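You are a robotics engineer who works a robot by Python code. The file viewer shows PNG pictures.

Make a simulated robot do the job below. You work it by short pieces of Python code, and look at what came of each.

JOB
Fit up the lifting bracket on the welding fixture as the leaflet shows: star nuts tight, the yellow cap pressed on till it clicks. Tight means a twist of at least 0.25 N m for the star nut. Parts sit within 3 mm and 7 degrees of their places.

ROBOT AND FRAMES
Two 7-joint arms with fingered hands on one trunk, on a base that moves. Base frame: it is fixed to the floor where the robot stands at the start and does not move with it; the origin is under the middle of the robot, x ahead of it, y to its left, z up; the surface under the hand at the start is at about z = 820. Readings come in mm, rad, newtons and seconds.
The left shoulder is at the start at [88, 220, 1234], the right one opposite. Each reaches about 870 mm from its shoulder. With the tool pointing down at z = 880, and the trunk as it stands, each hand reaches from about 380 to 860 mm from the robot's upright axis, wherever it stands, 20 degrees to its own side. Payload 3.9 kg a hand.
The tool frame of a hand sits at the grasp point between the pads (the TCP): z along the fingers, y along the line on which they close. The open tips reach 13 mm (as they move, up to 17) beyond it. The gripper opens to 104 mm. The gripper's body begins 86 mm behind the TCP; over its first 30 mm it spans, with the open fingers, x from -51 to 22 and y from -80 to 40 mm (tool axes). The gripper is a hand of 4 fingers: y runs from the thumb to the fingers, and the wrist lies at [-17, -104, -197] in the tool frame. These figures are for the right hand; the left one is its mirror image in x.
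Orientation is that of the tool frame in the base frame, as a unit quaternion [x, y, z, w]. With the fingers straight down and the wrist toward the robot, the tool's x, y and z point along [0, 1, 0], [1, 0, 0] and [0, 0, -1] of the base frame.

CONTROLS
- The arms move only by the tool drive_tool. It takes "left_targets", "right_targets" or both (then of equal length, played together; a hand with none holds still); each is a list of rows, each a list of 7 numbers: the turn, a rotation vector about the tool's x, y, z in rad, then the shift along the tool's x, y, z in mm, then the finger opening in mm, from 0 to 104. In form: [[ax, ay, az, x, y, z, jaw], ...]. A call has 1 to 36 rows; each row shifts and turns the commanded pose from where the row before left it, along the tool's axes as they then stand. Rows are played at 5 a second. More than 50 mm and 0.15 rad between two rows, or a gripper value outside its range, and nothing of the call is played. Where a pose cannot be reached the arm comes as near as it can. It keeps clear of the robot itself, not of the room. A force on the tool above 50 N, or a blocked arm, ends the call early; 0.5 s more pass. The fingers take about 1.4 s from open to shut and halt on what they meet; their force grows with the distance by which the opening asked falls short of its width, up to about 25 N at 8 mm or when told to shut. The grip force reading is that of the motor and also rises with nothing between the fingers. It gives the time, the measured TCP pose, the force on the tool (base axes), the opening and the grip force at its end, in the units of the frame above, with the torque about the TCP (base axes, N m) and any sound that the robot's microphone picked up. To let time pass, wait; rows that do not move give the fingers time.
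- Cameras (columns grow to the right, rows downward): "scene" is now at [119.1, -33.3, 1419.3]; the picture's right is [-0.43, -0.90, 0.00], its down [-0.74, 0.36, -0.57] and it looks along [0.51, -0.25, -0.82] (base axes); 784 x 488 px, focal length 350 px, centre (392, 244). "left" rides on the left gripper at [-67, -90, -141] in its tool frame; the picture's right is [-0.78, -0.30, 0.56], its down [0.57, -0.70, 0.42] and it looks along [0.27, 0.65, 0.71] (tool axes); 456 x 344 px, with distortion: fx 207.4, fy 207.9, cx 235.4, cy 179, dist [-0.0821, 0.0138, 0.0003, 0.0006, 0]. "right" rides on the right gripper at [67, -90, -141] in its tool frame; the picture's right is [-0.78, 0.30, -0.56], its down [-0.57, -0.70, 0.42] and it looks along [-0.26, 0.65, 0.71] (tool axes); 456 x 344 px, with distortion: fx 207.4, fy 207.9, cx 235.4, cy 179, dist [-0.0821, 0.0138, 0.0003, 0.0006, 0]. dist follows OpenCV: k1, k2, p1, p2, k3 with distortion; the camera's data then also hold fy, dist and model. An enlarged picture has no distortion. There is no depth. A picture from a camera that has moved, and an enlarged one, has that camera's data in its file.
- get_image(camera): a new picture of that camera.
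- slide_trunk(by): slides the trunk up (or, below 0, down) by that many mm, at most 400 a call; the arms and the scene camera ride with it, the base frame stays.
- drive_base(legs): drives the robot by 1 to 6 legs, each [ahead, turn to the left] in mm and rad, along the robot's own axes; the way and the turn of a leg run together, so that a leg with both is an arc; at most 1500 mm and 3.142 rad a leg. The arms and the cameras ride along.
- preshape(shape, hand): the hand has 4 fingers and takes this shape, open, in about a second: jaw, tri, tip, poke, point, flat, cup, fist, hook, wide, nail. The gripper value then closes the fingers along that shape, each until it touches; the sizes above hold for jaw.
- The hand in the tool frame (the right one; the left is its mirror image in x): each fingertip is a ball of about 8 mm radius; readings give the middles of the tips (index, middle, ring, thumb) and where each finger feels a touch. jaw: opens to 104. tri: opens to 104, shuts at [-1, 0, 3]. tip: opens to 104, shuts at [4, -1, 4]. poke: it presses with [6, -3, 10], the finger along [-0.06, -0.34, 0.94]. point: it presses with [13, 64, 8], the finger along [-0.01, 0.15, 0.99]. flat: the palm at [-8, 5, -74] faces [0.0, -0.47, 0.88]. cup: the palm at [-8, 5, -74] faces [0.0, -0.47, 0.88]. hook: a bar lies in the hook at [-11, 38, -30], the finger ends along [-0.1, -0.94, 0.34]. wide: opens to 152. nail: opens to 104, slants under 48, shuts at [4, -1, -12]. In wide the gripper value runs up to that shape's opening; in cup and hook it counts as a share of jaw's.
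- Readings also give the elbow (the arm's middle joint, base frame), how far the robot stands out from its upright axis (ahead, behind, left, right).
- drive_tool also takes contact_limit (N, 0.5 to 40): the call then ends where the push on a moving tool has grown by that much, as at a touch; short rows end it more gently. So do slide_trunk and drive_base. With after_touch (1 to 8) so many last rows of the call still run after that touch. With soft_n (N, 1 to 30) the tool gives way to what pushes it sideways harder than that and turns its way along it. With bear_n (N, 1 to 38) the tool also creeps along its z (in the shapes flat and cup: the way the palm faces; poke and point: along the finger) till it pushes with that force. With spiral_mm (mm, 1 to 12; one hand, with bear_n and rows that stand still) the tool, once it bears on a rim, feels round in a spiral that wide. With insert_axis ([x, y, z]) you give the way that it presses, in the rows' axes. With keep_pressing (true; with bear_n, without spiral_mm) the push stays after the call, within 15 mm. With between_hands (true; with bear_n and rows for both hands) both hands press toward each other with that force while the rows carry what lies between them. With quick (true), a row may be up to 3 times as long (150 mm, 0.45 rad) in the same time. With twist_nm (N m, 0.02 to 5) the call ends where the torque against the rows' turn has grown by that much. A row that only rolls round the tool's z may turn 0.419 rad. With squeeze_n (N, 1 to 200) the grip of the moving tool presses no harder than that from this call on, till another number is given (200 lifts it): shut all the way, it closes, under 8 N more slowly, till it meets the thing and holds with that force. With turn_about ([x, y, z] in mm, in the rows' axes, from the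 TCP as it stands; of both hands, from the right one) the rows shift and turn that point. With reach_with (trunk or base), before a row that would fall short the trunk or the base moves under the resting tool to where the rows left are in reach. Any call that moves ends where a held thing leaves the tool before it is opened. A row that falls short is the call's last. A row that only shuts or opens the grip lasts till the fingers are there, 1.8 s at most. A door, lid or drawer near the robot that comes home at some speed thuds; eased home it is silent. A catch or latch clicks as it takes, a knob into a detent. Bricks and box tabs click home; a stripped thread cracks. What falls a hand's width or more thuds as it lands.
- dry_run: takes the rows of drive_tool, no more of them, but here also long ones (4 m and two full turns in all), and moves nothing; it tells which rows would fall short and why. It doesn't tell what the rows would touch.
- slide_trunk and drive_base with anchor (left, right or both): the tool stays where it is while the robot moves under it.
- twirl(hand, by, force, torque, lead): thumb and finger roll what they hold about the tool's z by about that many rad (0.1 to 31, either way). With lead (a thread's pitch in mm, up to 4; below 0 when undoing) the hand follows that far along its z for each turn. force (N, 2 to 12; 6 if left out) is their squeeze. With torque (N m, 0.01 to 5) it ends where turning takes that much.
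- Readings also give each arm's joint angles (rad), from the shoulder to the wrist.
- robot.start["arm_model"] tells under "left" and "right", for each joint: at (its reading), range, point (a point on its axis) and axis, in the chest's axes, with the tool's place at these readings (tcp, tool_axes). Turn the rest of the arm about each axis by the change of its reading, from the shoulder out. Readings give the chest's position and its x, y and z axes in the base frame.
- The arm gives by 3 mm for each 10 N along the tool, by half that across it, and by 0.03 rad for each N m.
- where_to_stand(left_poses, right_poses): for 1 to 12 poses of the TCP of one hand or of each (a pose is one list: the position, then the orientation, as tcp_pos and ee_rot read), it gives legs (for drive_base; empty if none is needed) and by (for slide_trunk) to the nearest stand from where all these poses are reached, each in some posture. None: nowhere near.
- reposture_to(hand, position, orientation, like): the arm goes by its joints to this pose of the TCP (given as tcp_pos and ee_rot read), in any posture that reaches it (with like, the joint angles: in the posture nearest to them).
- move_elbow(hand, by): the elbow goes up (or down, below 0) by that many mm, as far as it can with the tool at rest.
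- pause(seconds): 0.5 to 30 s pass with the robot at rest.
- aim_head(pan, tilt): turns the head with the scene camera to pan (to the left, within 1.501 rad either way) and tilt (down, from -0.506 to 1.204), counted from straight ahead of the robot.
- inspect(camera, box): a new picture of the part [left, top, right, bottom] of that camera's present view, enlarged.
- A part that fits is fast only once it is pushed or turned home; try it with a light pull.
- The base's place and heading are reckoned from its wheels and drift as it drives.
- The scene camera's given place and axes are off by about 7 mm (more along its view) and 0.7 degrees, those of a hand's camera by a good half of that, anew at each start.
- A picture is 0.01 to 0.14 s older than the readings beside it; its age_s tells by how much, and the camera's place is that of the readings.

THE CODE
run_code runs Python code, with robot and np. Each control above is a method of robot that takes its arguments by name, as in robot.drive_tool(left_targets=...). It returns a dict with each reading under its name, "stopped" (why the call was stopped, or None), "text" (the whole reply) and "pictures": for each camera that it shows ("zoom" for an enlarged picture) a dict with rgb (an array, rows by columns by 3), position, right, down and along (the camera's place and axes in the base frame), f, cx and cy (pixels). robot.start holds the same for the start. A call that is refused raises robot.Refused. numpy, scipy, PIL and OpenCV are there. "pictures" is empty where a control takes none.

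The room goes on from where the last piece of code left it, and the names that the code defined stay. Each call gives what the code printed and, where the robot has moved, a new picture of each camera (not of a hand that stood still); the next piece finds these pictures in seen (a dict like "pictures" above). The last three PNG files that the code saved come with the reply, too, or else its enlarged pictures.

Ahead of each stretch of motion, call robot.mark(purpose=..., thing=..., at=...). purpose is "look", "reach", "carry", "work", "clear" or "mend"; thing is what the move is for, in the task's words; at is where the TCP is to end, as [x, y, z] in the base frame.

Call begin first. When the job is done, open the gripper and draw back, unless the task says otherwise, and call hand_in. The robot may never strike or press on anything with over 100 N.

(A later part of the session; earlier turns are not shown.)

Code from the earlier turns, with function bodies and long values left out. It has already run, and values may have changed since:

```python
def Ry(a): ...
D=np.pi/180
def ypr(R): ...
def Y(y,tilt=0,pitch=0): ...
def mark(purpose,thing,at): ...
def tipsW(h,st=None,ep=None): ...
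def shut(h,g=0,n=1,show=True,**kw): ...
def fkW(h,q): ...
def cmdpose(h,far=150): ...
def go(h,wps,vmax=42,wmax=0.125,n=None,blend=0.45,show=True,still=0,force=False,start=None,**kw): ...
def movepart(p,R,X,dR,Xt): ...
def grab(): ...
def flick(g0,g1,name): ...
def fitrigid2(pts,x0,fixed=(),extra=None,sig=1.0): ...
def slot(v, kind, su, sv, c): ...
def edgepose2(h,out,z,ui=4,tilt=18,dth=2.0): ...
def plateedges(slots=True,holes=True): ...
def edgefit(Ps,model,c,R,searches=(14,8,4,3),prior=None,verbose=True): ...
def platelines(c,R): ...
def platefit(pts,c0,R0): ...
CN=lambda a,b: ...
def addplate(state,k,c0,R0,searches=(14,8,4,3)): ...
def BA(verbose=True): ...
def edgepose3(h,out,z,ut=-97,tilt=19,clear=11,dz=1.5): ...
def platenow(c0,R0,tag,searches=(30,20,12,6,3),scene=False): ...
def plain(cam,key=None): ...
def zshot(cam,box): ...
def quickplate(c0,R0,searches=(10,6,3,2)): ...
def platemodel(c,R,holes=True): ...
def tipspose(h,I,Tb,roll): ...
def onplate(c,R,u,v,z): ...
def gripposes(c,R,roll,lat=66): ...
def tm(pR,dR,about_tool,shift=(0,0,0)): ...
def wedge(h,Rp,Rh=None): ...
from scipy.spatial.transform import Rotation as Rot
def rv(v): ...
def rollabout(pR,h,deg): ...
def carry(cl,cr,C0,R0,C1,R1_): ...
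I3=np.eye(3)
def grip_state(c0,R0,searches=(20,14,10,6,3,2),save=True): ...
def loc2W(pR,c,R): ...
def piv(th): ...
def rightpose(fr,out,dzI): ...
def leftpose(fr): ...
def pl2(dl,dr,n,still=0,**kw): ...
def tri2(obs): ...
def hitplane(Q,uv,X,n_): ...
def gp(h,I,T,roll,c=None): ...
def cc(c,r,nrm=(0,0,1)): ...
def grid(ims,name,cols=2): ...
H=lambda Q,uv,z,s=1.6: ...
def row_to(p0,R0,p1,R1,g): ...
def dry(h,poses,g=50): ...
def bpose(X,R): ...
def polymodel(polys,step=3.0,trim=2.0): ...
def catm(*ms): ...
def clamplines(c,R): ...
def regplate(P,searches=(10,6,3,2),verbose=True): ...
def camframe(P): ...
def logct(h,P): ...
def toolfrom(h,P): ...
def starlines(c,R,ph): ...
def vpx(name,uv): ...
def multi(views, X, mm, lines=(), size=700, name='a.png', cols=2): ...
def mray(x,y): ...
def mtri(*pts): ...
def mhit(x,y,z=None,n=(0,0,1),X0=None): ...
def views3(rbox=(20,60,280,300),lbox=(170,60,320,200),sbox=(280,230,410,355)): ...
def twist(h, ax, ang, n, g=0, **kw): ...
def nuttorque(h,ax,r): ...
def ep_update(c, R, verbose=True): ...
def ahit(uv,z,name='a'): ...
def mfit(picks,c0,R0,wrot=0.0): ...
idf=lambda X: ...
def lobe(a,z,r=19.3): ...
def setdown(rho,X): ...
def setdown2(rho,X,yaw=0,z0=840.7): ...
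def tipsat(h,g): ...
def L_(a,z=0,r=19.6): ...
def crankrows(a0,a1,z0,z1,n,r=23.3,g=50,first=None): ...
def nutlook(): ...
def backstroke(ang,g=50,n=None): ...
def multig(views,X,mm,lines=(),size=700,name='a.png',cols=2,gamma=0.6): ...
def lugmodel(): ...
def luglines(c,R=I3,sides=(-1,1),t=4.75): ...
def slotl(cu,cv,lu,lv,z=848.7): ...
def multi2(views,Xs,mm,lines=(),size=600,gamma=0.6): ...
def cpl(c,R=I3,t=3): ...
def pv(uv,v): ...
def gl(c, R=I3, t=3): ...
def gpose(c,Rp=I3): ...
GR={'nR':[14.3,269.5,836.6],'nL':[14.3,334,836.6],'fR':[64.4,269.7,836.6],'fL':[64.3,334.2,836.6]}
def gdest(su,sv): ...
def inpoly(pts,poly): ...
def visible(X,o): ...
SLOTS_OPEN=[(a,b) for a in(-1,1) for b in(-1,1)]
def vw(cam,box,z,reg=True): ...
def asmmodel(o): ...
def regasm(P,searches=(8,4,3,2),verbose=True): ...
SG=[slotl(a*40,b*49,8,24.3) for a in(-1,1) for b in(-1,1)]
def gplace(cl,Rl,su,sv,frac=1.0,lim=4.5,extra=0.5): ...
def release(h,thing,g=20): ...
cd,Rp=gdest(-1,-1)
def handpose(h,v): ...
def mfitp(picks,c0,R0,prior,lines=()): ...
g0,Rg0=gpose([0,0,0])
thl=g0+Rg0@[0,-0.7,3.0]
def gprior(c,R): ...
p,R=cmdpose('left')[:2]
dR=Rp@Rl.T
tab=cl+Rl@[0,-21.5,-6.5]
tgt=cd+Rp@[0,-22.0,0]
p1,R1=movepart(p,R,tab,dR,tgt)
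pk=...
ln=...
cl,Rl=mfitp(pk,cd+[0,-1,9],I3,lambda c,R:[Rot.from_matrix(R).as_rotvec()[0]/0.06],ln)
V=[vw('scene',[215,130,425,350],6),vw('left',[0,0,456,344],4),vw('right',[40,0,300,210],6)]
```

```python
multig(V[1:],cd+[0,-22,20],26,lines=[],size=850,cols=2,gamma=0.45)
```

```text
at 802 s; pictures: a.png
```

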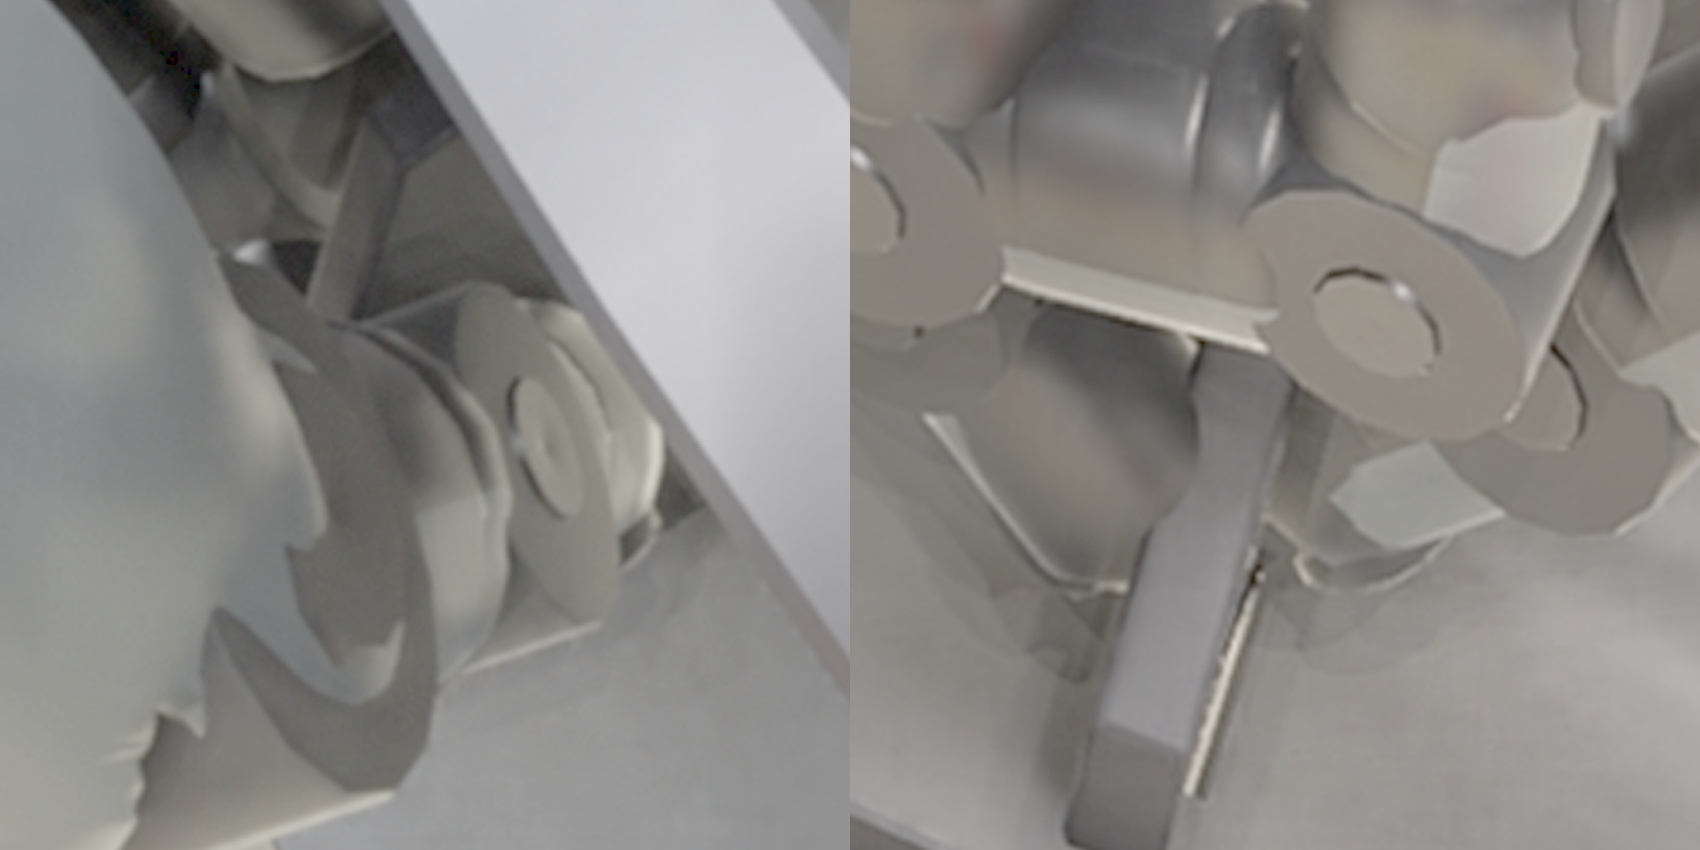

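```python
pk=[([-3,-42.5,0],(1064,834)),([-3,-42.5,10],(1098,724)),([3,-42.5,10],(1188,753)),([3,-12,40],(402,172)),([-3,-12,40],(366,113))]
ln=[([-3,-42.5,10],[-3,-12,40],(1150,530)),([3,-42.5,10],[3,-12,40],(1291,380)),([3,-42.5,10],[3,-12,40],(356,318)),([-3,-42.5,10],[-3,-12,40],(308,296)),([3,0,40],[3,-12,40],(462,136)),([3,-42.5,0],[3,-42.5,10],(1168,845))]
cl,Rl=mfitp(pk,cd,I3,lambda c,R:[Rot.from_matrix(R).as_rotvec()[0]/0.03,(c[1]-cd[1])/1,(c[2]-cd[2])/1],ln)
print(cd)
```

```text
fit [-39.69 -27.26 849.23] [-0.45 -5.22 -0.19] res [0.6  0.48 0.58 0.23 0.63] [ 0.18 -0.82 -0.11 -0.03 -0.26 -0.03 -0.12 -0.05  0.53]
[-39.73 -27.2  848.7 ]
at 802 s; pictures: none, as the robot has not moved
```

```python
p,R=cmdpose('left')[:2]
foot=cd+[0,-21.5,-2]
p1,R1=movepart(p,R,foot,Ry(4.6*D),foot+[0.2,0,0]); print(p1-p)
mark('work','gusset',p1)
r=go('left',[(p1,R1,0)],n=4,contact_limit=6)
V=[vw('left',[0,0,456,344],4),vw('right',[40,0,300,210],6)]
multig(V,cd+[0,-22,20],26,lines=gl(cd,Rp),size=750,cols=2,gamma=0.45)
```

```text
[1.98 0.   0.09]
t 803.2 stopped: None
left W [-39.63 -46.12 867.6 ] yaw/tilt [169.69  -8.69  -8.18] F [ 3.72 -6.07 22.1 ] T [-0.12  0.28  0.12] gap 0.1 grip 8.0
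   tips [[-7.8, 7.2, 3.8], [10.3, 2.9, 4.0], [29.1, -3.5, -63.2], [-1.0, -5.9, 1.9]] q [1.367, 0.593, -1.538, 1.492, 2.107, -1.772, -2.059]
   >> left joints allow a turn about the tool's z of: [1.222, -4.538]
   >> stops so far: 1, the hardest at 76 N
n 117 inl 0.93 c [  0.29  -0.44 849.05] ypr [-0.05 -0.04 -0.  ]
n 261 inl 0.96 c [  0.88   0.44 847.46] ypr [ 0.02 -0.07  0.04]
at 803 s; pictures: scene, left, a.png
```

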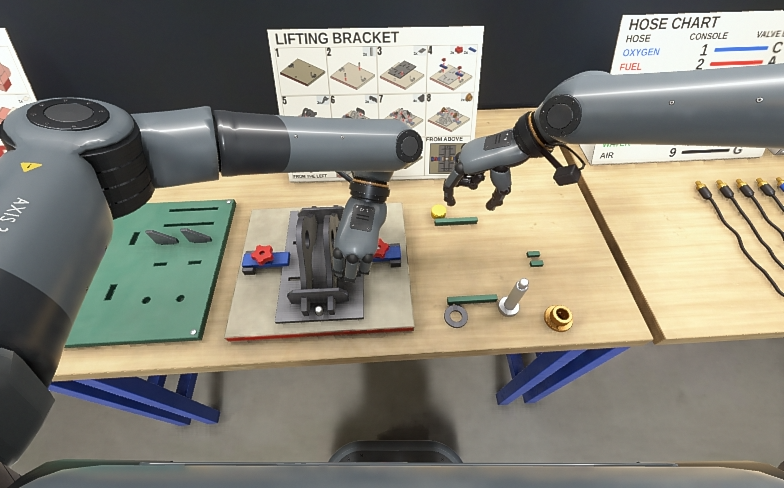

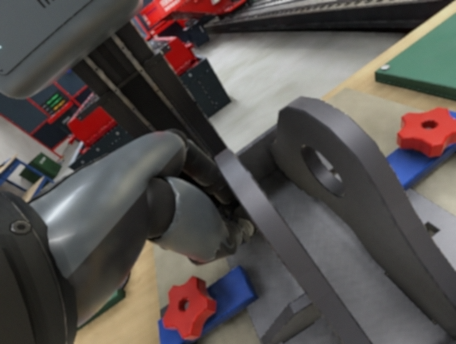

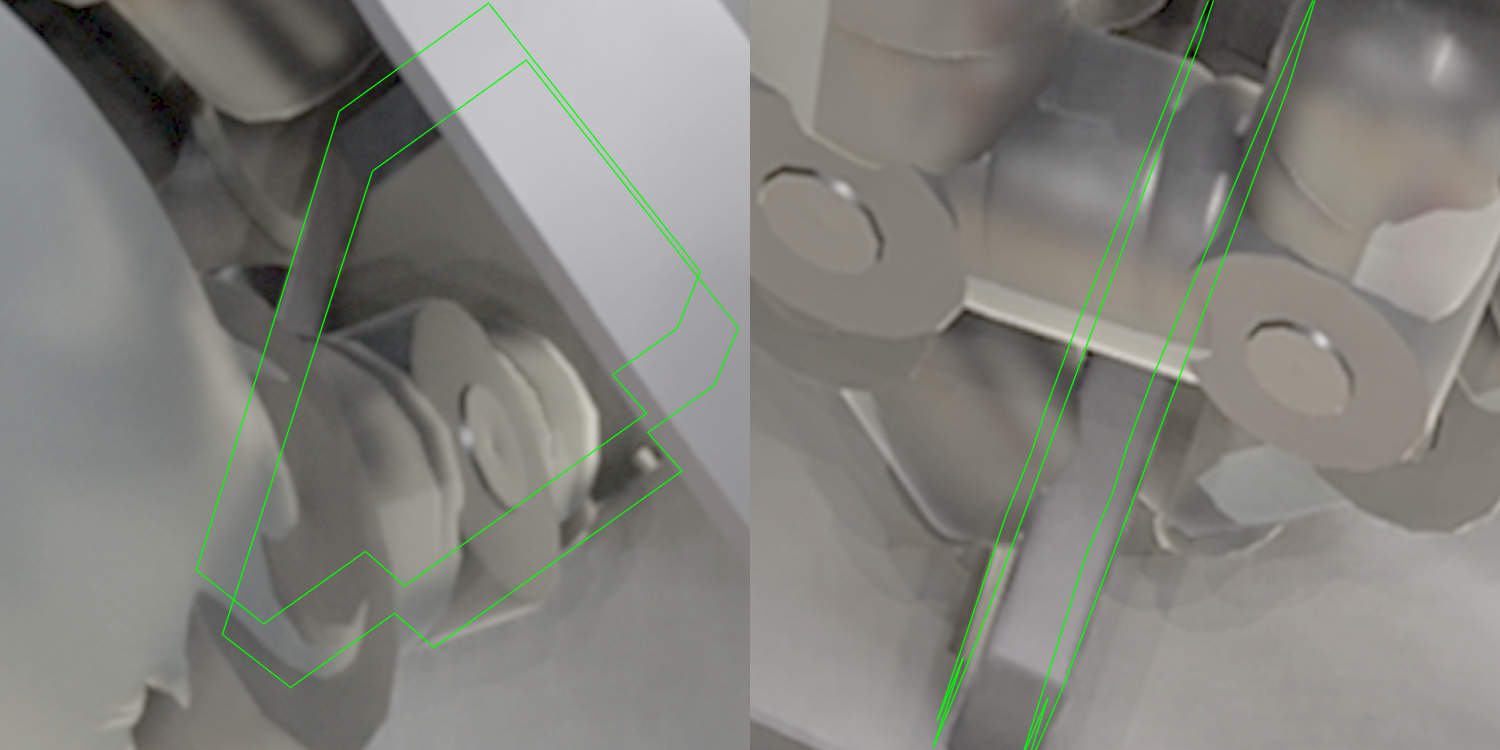

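```python
p,R=cmdpose('left')[:2]; print(p)
mark('clear','gusset',p+[0,0,40])
r=shut('left',0,n=2,squeeze_n=2)
```

```text
[-40.   -46.49 868.92]
t 804.1 stopped: None
left W [-39.89 -46.01 867.4 ] yaw/tilt [169.64  -8.72  -8.02] F [ 0.01 -0.32 -0.1 ] T [0.   0.   0.02] gap 0.1 grip 2.0
   tips [[-7.0, 8.1, 4.0], [10.5, 4.2, 4.2], [29.5, -4.7, -62.2], [-0.5, -7.1, 2.0]] q [1.367, 0.593, -1.539, 1.494, 2.105, -1.77, -2.058]
   >> left_mean force: [-0.3, -0.55, 1.67]
   >> left_touch: [[-8.4, 3.8, 3.1], [9.7, 0.0, 2.8], -, [1.4, -2.1, 2.8]]
   >> right_mean force: [-0.15, 0.11, -0.19]
   >> left joints allow a turn about the tool's z of: [1.222, -4.538]
   >> stops so far: 1, the hardest at 76 N
at 804 s; pictures: scene
```

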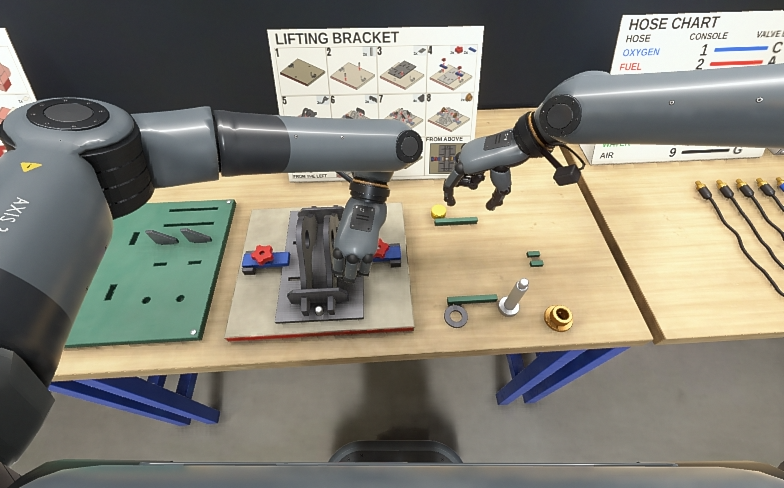

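```python
p,R=cmdpose('left')[:2]
r=shut('left',18,n=1,show=False); assert not r['stopped']
pg,Rg=gpose(GR['fR']); pg=pg+[0,0.5,-0.5]
mark('reach','gusset',pg)
r=go('left',[(p+[0,-7,45],R,18),(np.array([-62,-52,958.]),Rg,20),(np.array([-62,70,958.]),Rg,20),(pg+[-5,-22,72],Rg,20),(pg+[0,-3,36],Rg,20),(pg,Rg,20)],vmax=42,still=1)
T=tipsW('left'); SLOTS_OPEN.remove((-1,-1))
V=[vw('scene',[100,130,425,350],6),vw('left',[0,0,456,344],4,False),vw('right',[40,0,300,210],6)]
multig([V[0],V[1]],np.array(GR['fR'])+[0,-20,25],50,lines=[cc(T[i],8,(1,0,0)) for i in (0,1,3)]+gl(GR['fR']),size=600,cols=2,name='b.png')
multig([V[0],V[2]],cd+[0,-22,14],34,lines=gl(cd,Rp),size=600,cols=2,gamma=0.5)
```

```text
t 809.7 stopped: None
left W [ 65.51 252.13 857.1 ] yaw/tilt [179.98  -7.89  -0.14] F [ 0.35 -0.08 -0.2 ] T [ 0.09 -0.03  0.01] gap 20.1 grip 0.1
   tips [[-8.3, 17.7, 4.3], [10.2, 18.4, 3.6], [29.7, -7.0, -54.4], [-0.2, -17.7, 3.2]] q [1.241, 1.012, -1.574, 1.213, 1.881, -1.775, -2.634]
   >> left joints allow a turn about the tool's z of: [0.524, -2.269]
   >> stops so far: 1, the hardest at 76 N
n 437 inl 0.93 c [  1.98   0.43 846.86] ypr [ 0.09 -0.09  0.18]
n 269 inl 0.97 c [  0.85   0.65 847.48] ypr [ 0.06 -0.03  0.01]
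at 810 s; pictures: scene, left, b.png, a.png
```

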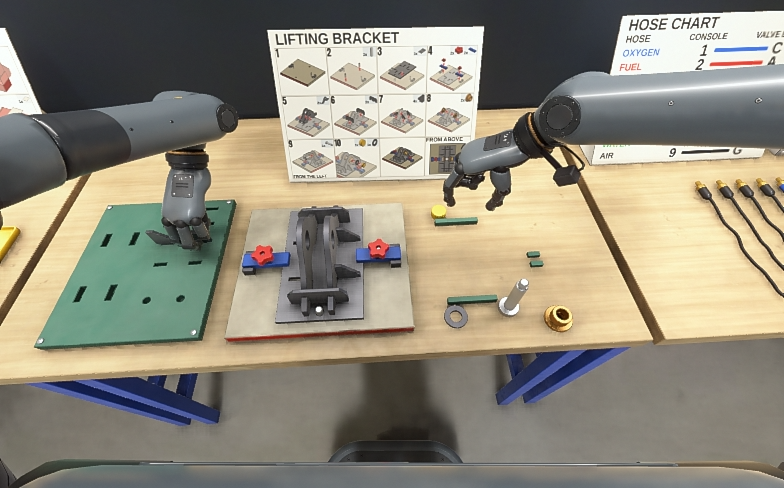

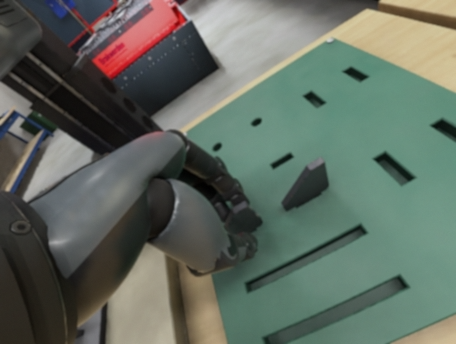

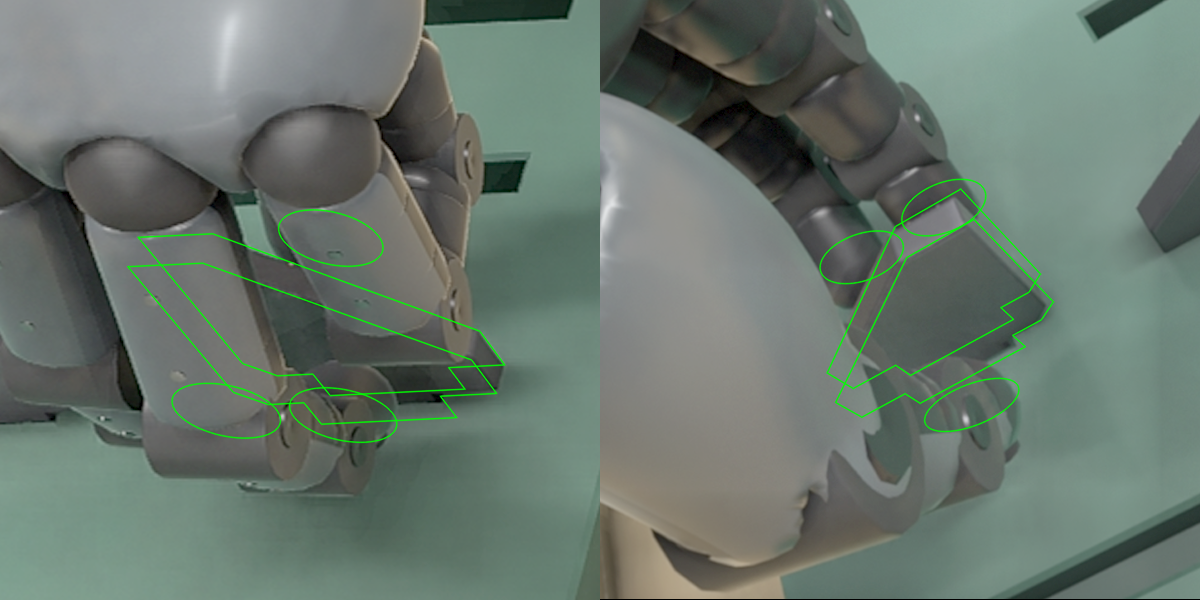

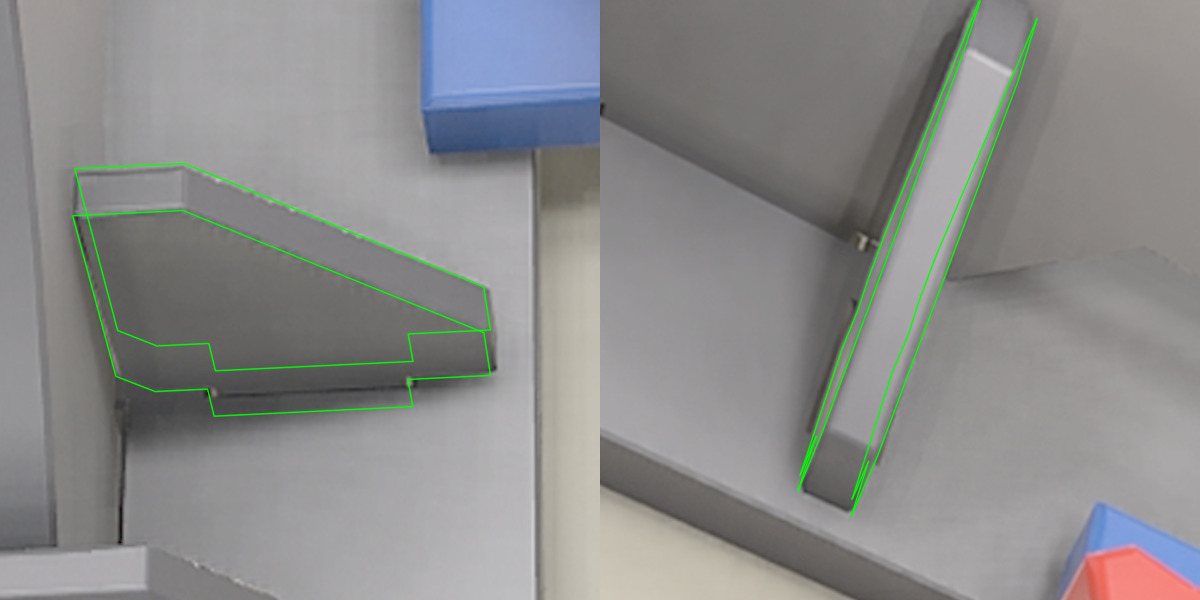

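```python
r=shut('left',0,n=5,squeeze_n=8)
assert r['left_grip_force']>4 and 'left_touch' in r
p,R=cmdpose('left')[:2]
cd,Rp=gdest(1,1); pd,Rd=gpose(cd,Rp)
mark('carry','gusset',pd)
r=go('left',[(p+[0,0,16],R,0)],vmax=10,show=False)
assert 'left_touch' in r
ph=pd+[0,13,17]
r=go('left',[(p+[0,-8,55],R,0),(np.array([55,200,940.]),Y(-120,-8),0),(np.array([45,120,945.]),Y(-45,-8),0),(ph+[0,8,45],Rd,0),(ph,Rd,0)],vmax=36,wmax=0.135,still=1)
V=[vw('scene',[215,130,425,350],6),vw('left',[0,0,456,344],4)]
multig(V,cd+[0,28,22],42,lines=SG,size=850,cols=2,gamma=0.5)
```

```text
t 811.9 stopped: None
left W [ 65.17 251.89 857.3 ] yaw/tilt [180.    -7.92   0.02] F [-1.06 -0.3   0.  ] T [-0.    0.04 -0.01] gap 3.7 grip 8.4
   tips [[-7.5, 7.7, 4.1], [11.5, 7.5, 2.8], [29.9, -5.8, -62.8], [0.4, -10.5, 1.9]] q [1.241, 1.012, -1.574, 1.216, 1.881, -1.775, -2.632]
   >> left_mean force: [-0.4, 0.21, 0.23]
   >> left_touch: [[-7.8, 2.4, 3.9], [11.2, 2.5, 4.0], -, [-0.3, -3.9, 1.7]]
   >> right_mean force: [0.04, -0.31, -0.14]
   >> left joints allow a turn about the tool's z of: [0.524, -2.269]
   >> stops so far: 1, the hardest at 76 N
t 818.9 stopped: None
left W [ 42.3   58.03 891.4 ] yaw/tilt [-0.42 -8.02  0.05] F [-0.15 -0.17 -1.1 ] T [-0.02  0.02  0.02] gap 3.2 grip 8.3
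   tips [[-7.5, 7.7, 4.1], [11.0, 7.0, 2.5], [29.9, -5.8, -65.3], [-0.6, -10.8, 3.4]] q [1.183, 1.489, -1.756, 2.285, 0.405, -0.782, 1.763]
   >> left_touch: [[-8.1, 1.6, 3.9], [11.4, 0.6, 2.6], -, [-0.3, -3.4, 2.7]]
   >> left joints allow a turn about the tool's z of: [6.283, -1.745]
   >> stops so far: 1, the hardest at 76 N
n 417 inl 0.95 c [  2.11   0.37 846.98] ypr [ 0.1  -0.14  0.32]
n 165 inl 0.92 c [  1.68  -0.73 848.68] ypr [0.01 0.02 0.01]
at 819 s; pictures: scene, left, a.png
```

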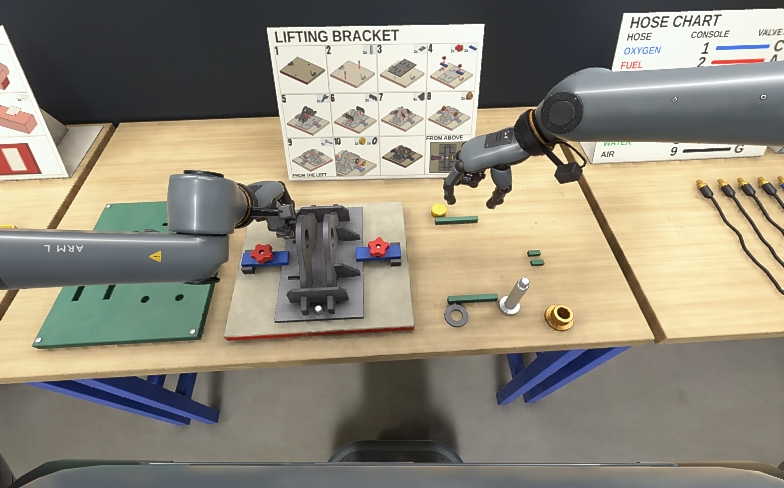

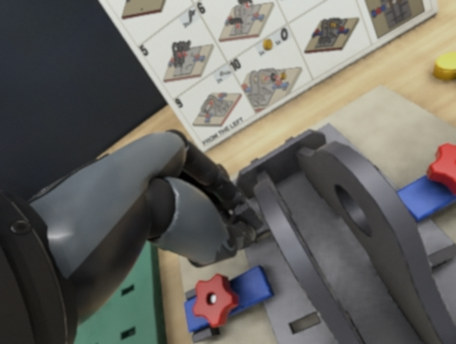

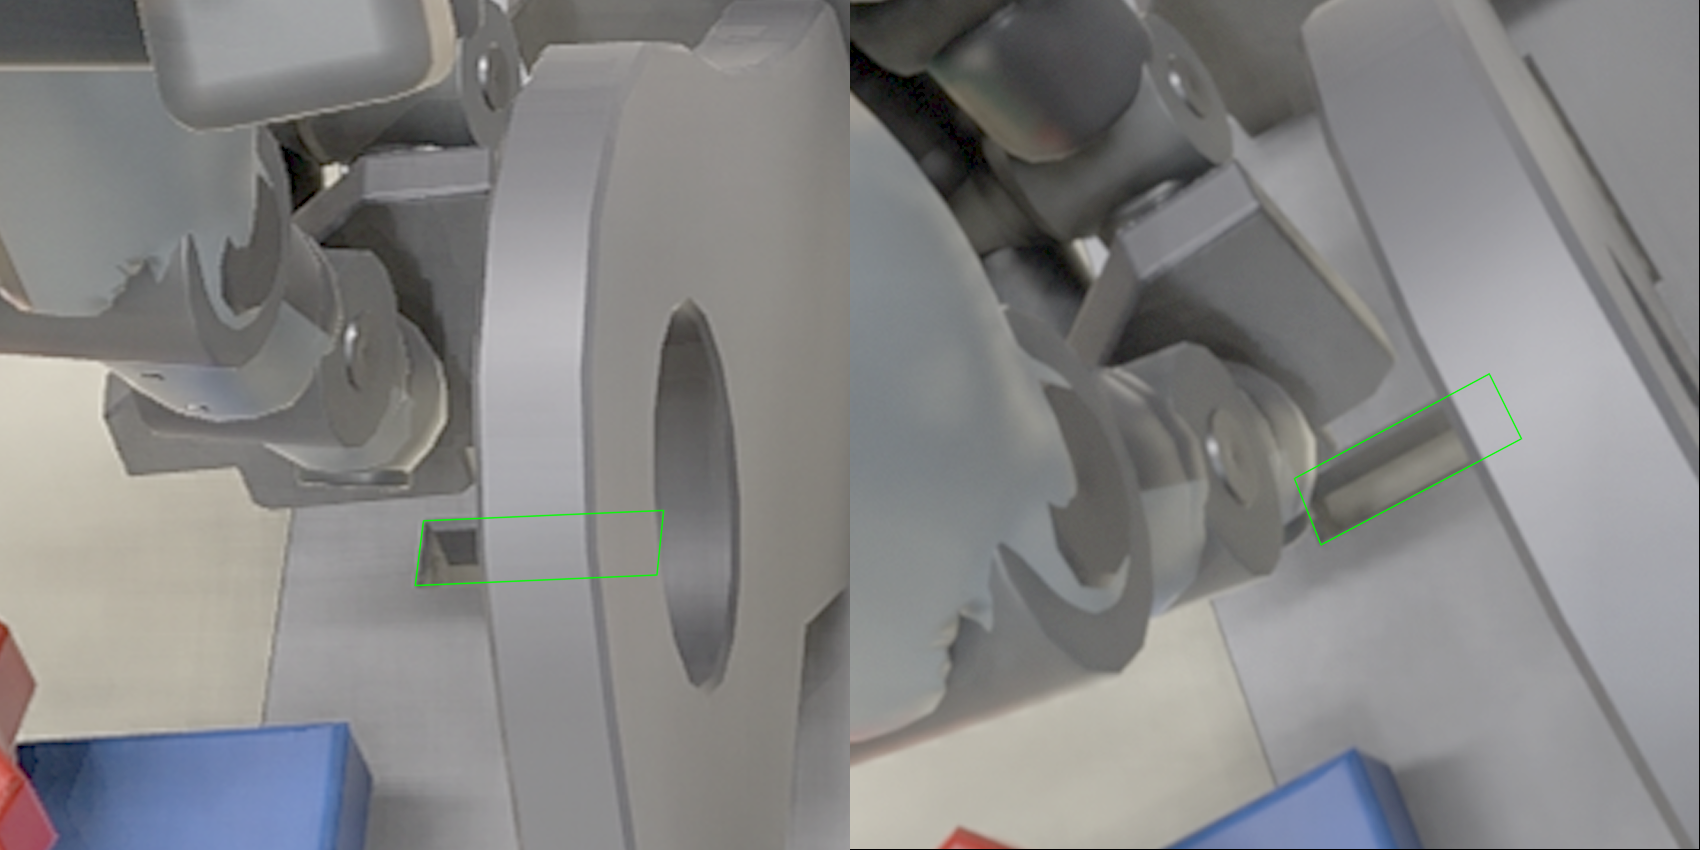

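```python
ph_,Rh=handpose('left',V[1]); print(ph_,ypr(Rh),cmdpose('left')[0])
def gprior(c,R,dz=0.0):
    e=(c+R@(thl+[0,0,dz]))-(ph_+Rh@[0,-1.3,3.0]); rr=Rot.from_matrix(R@(Rh@Rg0.T).T).as_rotvec()
    return [e[0]*0.8,e[1]*0.2,e[2]*0.3,rr[0]/0.08,rr[1]/0.06]
pk=[([3,-42.5,0],(127,475)),([3,-42.5,10],(103,410)),([3,-33,0],(238,467)),([3,-31.5,-6.5],(268,508)),([3,-11.5,-6.5],(462,492)),([3,-12,40],(364,199)),([-3,-12,40],(360,155)),
([3,0,40],(1257,203)),([-3,0,40],(1236,160)),([3,-12,40],(1141,277)),([-3,-12,40],(1120,236)),([3,0,4],(1394,358)),([3,-4,0],(1378,390)),([3,-10,0],(1321,425))]
cl,Rl=mfitp(pk,cd+[0,13,17],Rp,lambda c,R:gprior(c,R,-1.5))
print(cl+Rl@[0,-21.5,-6.5],cd+Rp@[0,-21.5,0])
multig(V,cd+[0,28,22],42,lines=gl(cl,Rl),size=700,cols=2,gamma=0.5)
```

```text
[ 41.82  57.82 890.97] [-0.32 -7.93  0.1 ] [ 42.1   58.69 890.26]
fit [ 42.24  41.47 868.98] [-176.23    0.21   -1.57] res [0.54 0.74 0.63 0.72 0.68 0.29 0.55 0.56 0.57 0.63 0.77 0.37 0.55 0.33] [ 0.41  0.26  0.19  0.33 -0.08]
[ 40.83  63.09 863.07] [ 40.64  48.9  848.7 ]
at 819 s; pictures: scene, a.png
```

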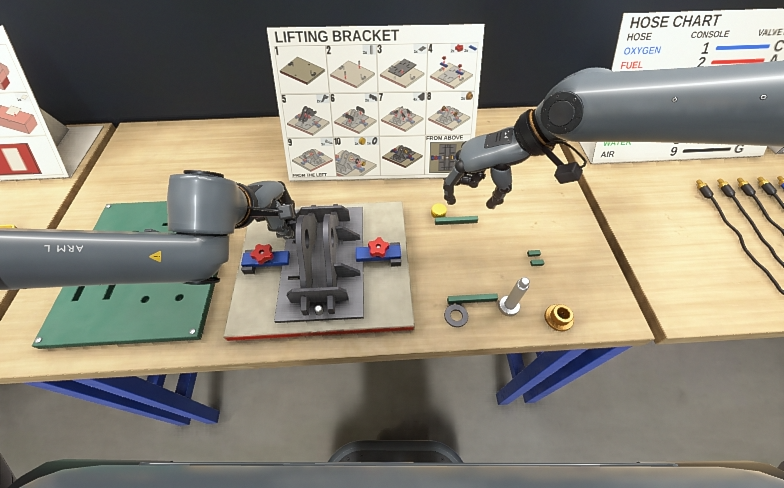

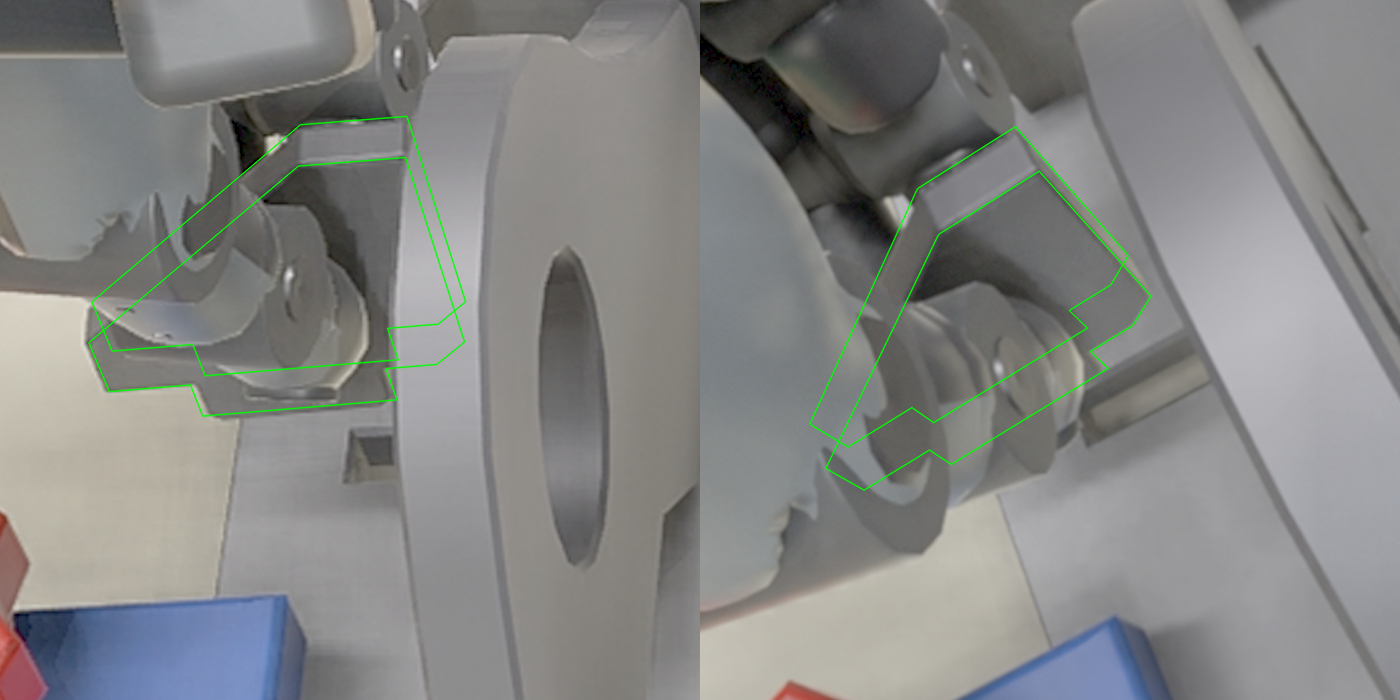

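```python
def gplace(cl,Rl,su,sv,frac=1.0,lim=4.0,extra=0.3,n=11,sq=6):
    cd,Rp=gdest(su,sv); p,R=cmdpose('left')[:2]
    w=Rot.from_matrix(Rp@Rl.T).as_rotvec()*np.array([frac,0.3*frac,frac]); dR=rv(w)
    tab=cl+Rl@[0,-21.5,-6.5]; tgt=cd+Rp@[0,-21.6,0]; tgt[2]=851.7
    p1,R1=movepart(p,R,tab,dR,tgt); dz=851.7-(848.7-6.5)+extra
    mark('carry','gusset',p1-[0,0,dz])
    r=go('left',[(p1,R1,0),(p1-[0,0,dz],R1,0)],vmax=3,wmax=0.03,n=n,contact_limit=lim,blend=0.15,squeeze_n=sq)
    print('down',cmdpose('left')[0]-p1,'of',dz); return r
r=gplace(cl,Rl,1,1,0.85)
V=[vw('scene',[215,130,425,350],6),vw('left',[0,0,456,344],4)]
multig(V,cd+[0,25,18],36,lines=gl(cd,Rp),size=750,cols=2,gamma=0.5)
```

```text
t 821.6 stopped: None
left W [ 41.62  45.56 870.9 ] yaw/tilt [-3.91 -9.52  0.22] F [-0.09 -0.04 -0.2 ] T [0.02 0.02 0.03] gap 2.5 grip 5.5
   tips [[-7.4, 5.8, 2.9], [10.8, 5.3, 3.0], [29.9, -5.8, -65.3], [-0.4, -7.7, 2.0]] q [1.133, 1.436, -1.751, 2.225, 0.346, -0.707, 1.763]
   >> left_touch: [[-7.1, 2.8, 3.1], [10.2, 1.6, 3.8], -, [0.1, -3.7, 2.0]]
   >> left joints allow a turn about the tool's z of: [6.283, -1.92]
   >> stops so far: 1, the hardest at 76 N
down [ -0.17   0.29 -10.33] of 9.8
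n 404 inl 0.94 c [  2.1    0.45 846.77] ypr [ 0.1  -0.14  0.34]
n 104 inl 0.86 c [ -0.03  -0.61 848.08] ypr [ 0.15 -0.04  0.01]
at 822 s; pictures: scene, left, a.png
```

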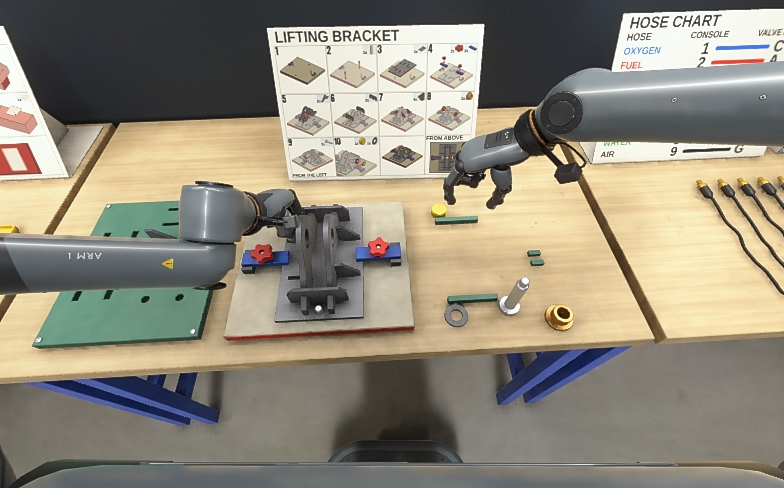

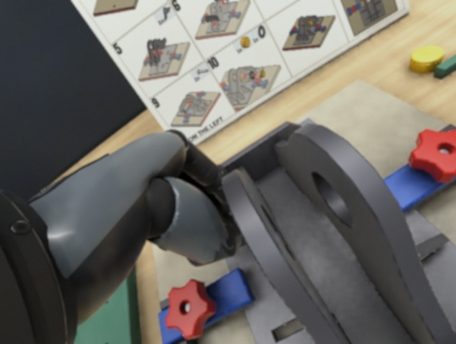

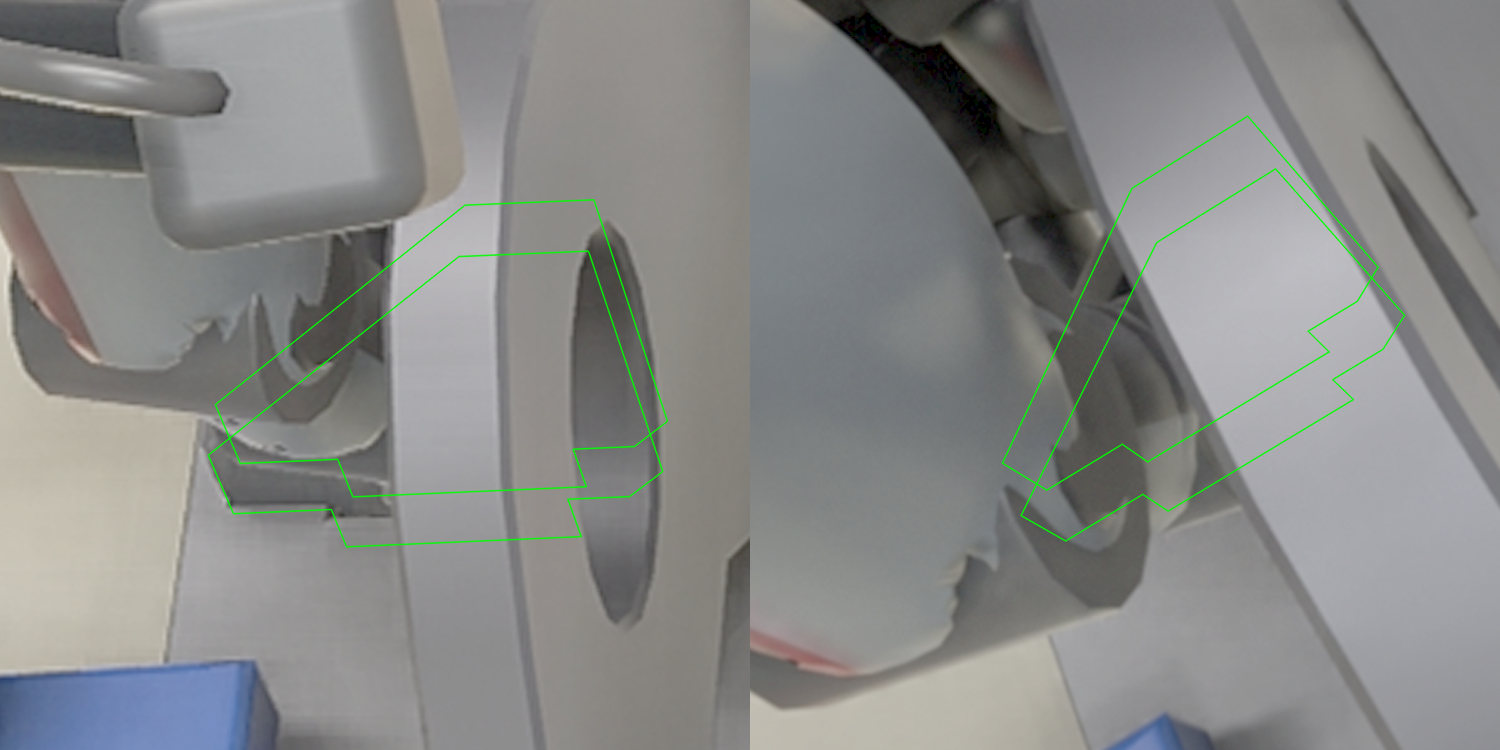

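```python
p,R=release('left','gusset',18)
pg,Rg=gpose(GR['fL']); pg=pg+[-0.3,0.5,0.3]
mark('reach','gusset',pg)
r=go('left',[(p+[0,8,48],R,18),(np.array([50,140,945.]),Y(-55,-8),20),(np.array([58,250,935.]),Y(-135,-8),20),(pg+[0,-4,42],Rg,20),(pg,Rg,20)],vmax=42,wmax=0.14,still=1)
T=tipsW('left'); SLOTS_OPEN.remove((1,1))
V=[vw('scene',[60,130,425,350],6),vw('left',[0,0,456,344],4,False)]
multig([V[0],V[1]],np.array(GR['fL'])+[0,-20,25],50,lines=[cc(T[i],8,(1,0,0)) for i in (0,1,3)]+gl(GR['fL']),size=600,cols=2,name='b.png')
multig([V[0]],cd+[0,25,18],36,lines=gl(cd,Rp),size=600,cols=1,gamma=0.5)
```

```text
t 829.6 stopped: None
left W [ 63.29 316.83 860.3 ] yaw/tilt [179.99  -7.99  -0.08] F [ 0.41  0.05 -0.2 ] T [0.02 0.01 0.04] gap 18.9 grip 0.0
   tips [[-7.9, 17.2, 4.4], [11.0, 17.7, 4.1], [29.8, -6.5, -54.2], [0.3, -19.3, 2.8]] q [1.272, 1.058, -1.682, 1.117, 1.904, -1.752, -2.794]
   >> left joints allow a turn about the tool's z of: [0.349, -2.443]
   >> stops so far: 1, the hardest at 76 N
n 430 inl 0.91 c [  2.09   0.29 846.8 ] ypr [ 0.09 -0.07  0.21]
at 830 s; pictures: scene, left, b.png, a.png
```

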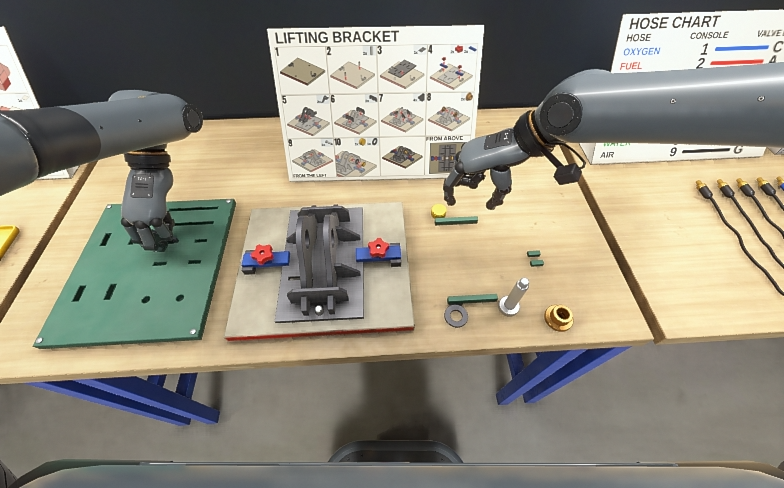

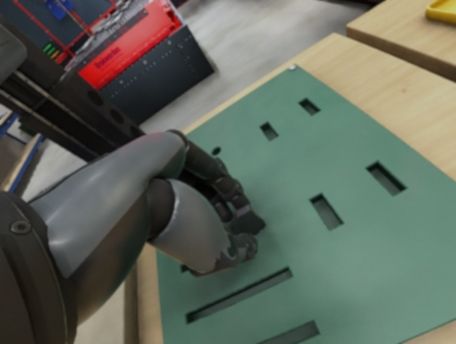

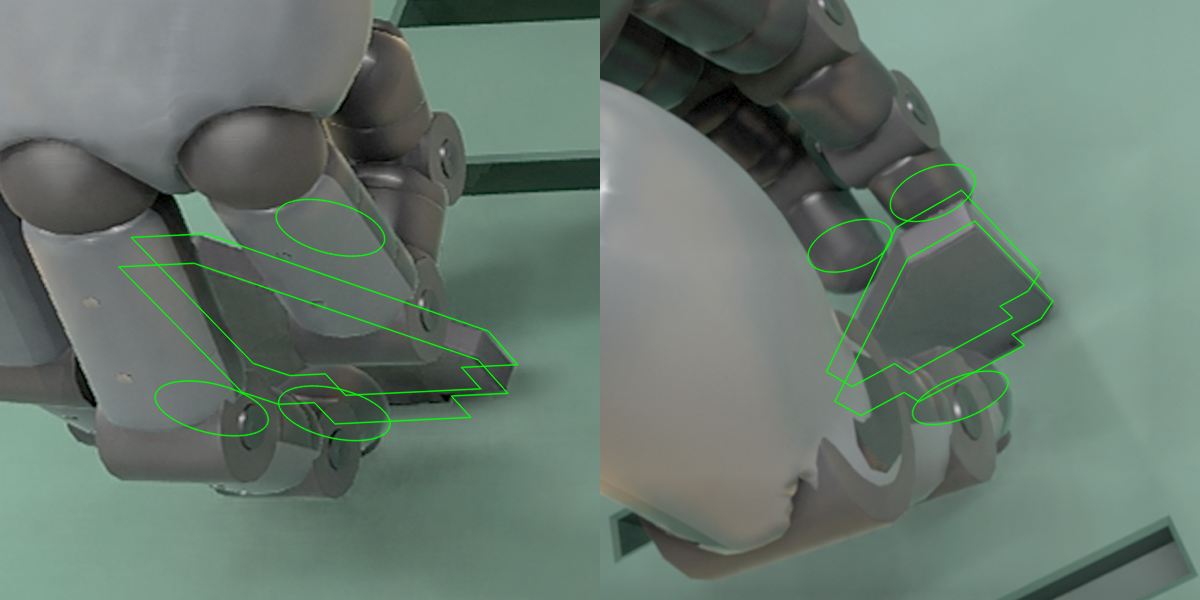

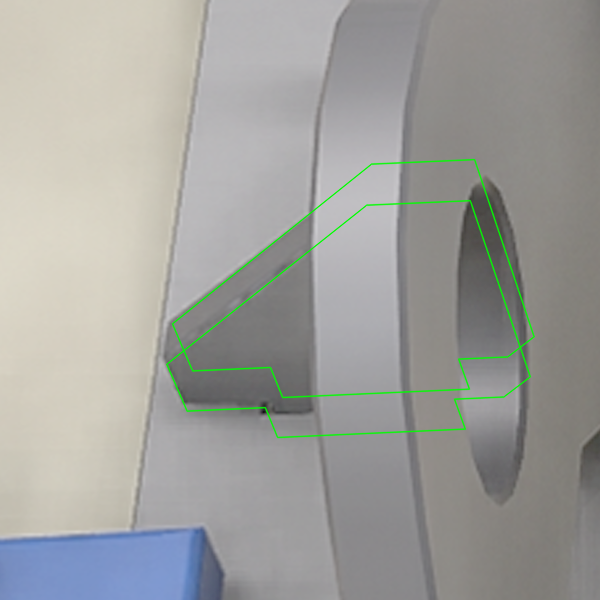

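```python
r=shut('left',0,n=5,squeeze_n=8)
assert r['left_grip_force']>4 and 'left_touch' in r
p,R=cmdpose('left')[:2]
cd,Rp=gdest(-1,1); pd,Rd=gpose(cd,Rp)
mark('carry','gusset',pd)
r=go('left',[(p+[0,0,16],R,0)],vmax=10,show=False)
assert 'left_touch' in r
ph=pd+[0,9,15]
r=go('left',[(p+[-3,-8,50],R,0),(np.array([35,230,935.]),Y(-120,-8),0),(np.array([-15,130,945.]),Y(-45,-8),0),(ph+[0,8,45],Rd,0),(ph,Rd,0)],vmax=36,wmax=0.135,still=1)
V=[vw('scene',[215,130,425,350],6),vw('left',[0,0,456,344],4)]
multig(V,cd+[0,28,22],42,lines=SG,size=850,cols=2,gamma=0.5)
```

```text
t 831.6 stopped: None
left W [ 63.29 316.83 860.3 ] yaw/tilt [179.99  -7.99  -0.08] F [ 0.34  0.24 -0.8 ] T [ 0.01  0.04 -0.03] gap 1.1 grip 8.4
   tips [[-7.0, 6.2, 4.4], [10.1, 6.4, 4.4], [30.8, -7.2, -62.4], [0.2, -10.6, 2.2]] q [1.272, 1.058, -1.682, 1.119, 1.904, -1.752, -2.793]
   >> left_mean force: [-0.11, 0.1, 0.11]
   >> left_touch: [[-7.5, 1.8, 3.5], [11.0, 1.2, 4.1], -, [0.3, -4.2, 3.0]]
   >> right_mean force: [0.06, -0.08, -0.08]
   >> left joints allow a turn about the tool's z of: [0.349, -2.443]
   >> stops so far: 1, the hardest at 76 N
Traceback (most recent call last):
  File "code256", line 9, in <module>
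    r=go('left',[(p+[-3,-8,50],R,0),(np.array([35,230,935.]),Y(-120,-8),0),(np.array([-15,130,945.]),Y(-45,-8),0),(ph+[0,8,45],Rd,0),(ph,Rd,0)],vmax=36,wmax=0.135,still=1)
  File "code38", line 12, in go
    if not ok and not force: raise RuntimeError('NOT MOVED: '+t)
                             ^^^^^^^^^^^^^^^^^^^^^^^^^^^^^^^^^^^
RuntimeError: NOT MOVED: left hand would fall short: row 25 (row 25: joint 3, 4 at its end (1 is at the shoulder); short by 11.0 mm and 0.14 rad; another posture of the arm reaches the last pose; with reach_with the robot looks for a place from which the rows are in reach)
left fingertips at the last pose, as now bent (base frame): [[470.0, -172.0, 885.0], [476.0, -155.0, 882.0], [475.0, -125.0, 947.0], [456.0, -159.0, 885.0]]
at 833 s; pictures: scene, left
```

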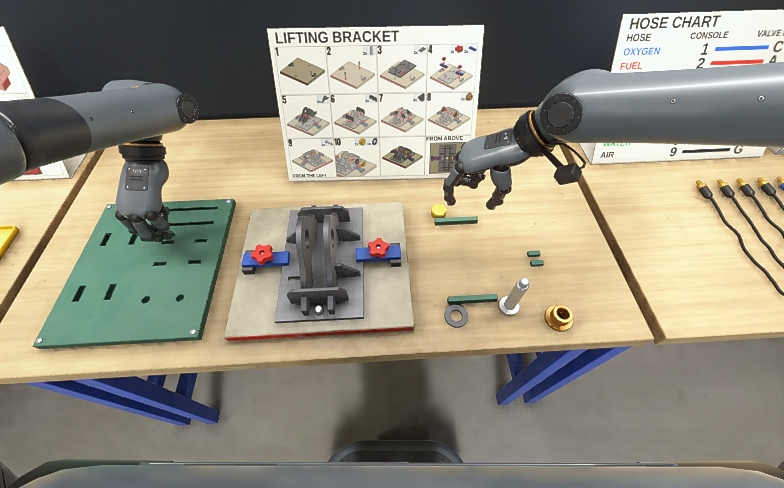

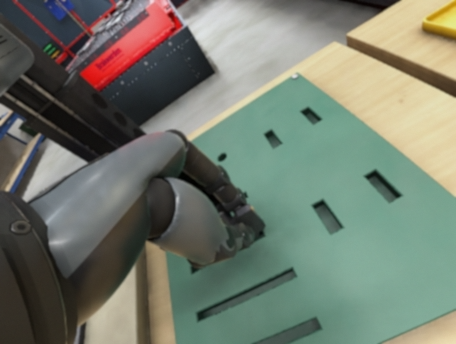

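```python
p,R=cmdpose('left')[:2]
ph=pd+[0,9,15]
r=go('left',[(p+[-5,-10,32],Y(-175,-8),0),(np.array([15,225,915.]),Y(-105,-8),0),(np.array([-42,125,908.]),Y(-35,-8),0),(ph+[-1,10,10],Y(-4,-8),0),(ph,Rd,0)],vmax=32,wmax=0.135,still=1)
V=[vw('scene',[215,130,425,350],6),vw('left',[0,0,456,344],4)]
multig(V,cd+[0,28,22],42,lines=SG,size=850,cols=2,gamma=0.5)
```

```text
t 838.2 stopped: None
left W [-37.77  54.84 887.6 ] yaw/tilt [-0.59 -8.24 -0.08] F [-0.67  0.07 -1.  ] T [0.01 0.01 0.04] gap 0.1 grip 8.4
   tips [[-7.0, 6.2, 4.4], [11.5, 6.9, 5.3], [29.3, -4.5, -63.7], [0.2, -10.6, 2.2]] q [1.054, 1.609, -1.792, 2.499, 0.161, -0.86, 1.883]
   >> left_touch: [[-7.0, 0.4, 4.1], [11.9, 1.0, 3.8], -, [0.1, -5.1, 3.2]]
   >> left joints allow a turn about the tool's z of: [1.047, -1.396]
   >> stops so far: 1, the hardest at 76 N
n 409 inl 0.92 c [  1.82   0.45 846.97] ypr [ 0.09 -0.1   0.22]
n 262 inl 0.95 c [  0.95   0.21 848.09] ypr [ 0.15 -0.22 -0.07]
at 838 s; pictures: scene, left, a.png
```

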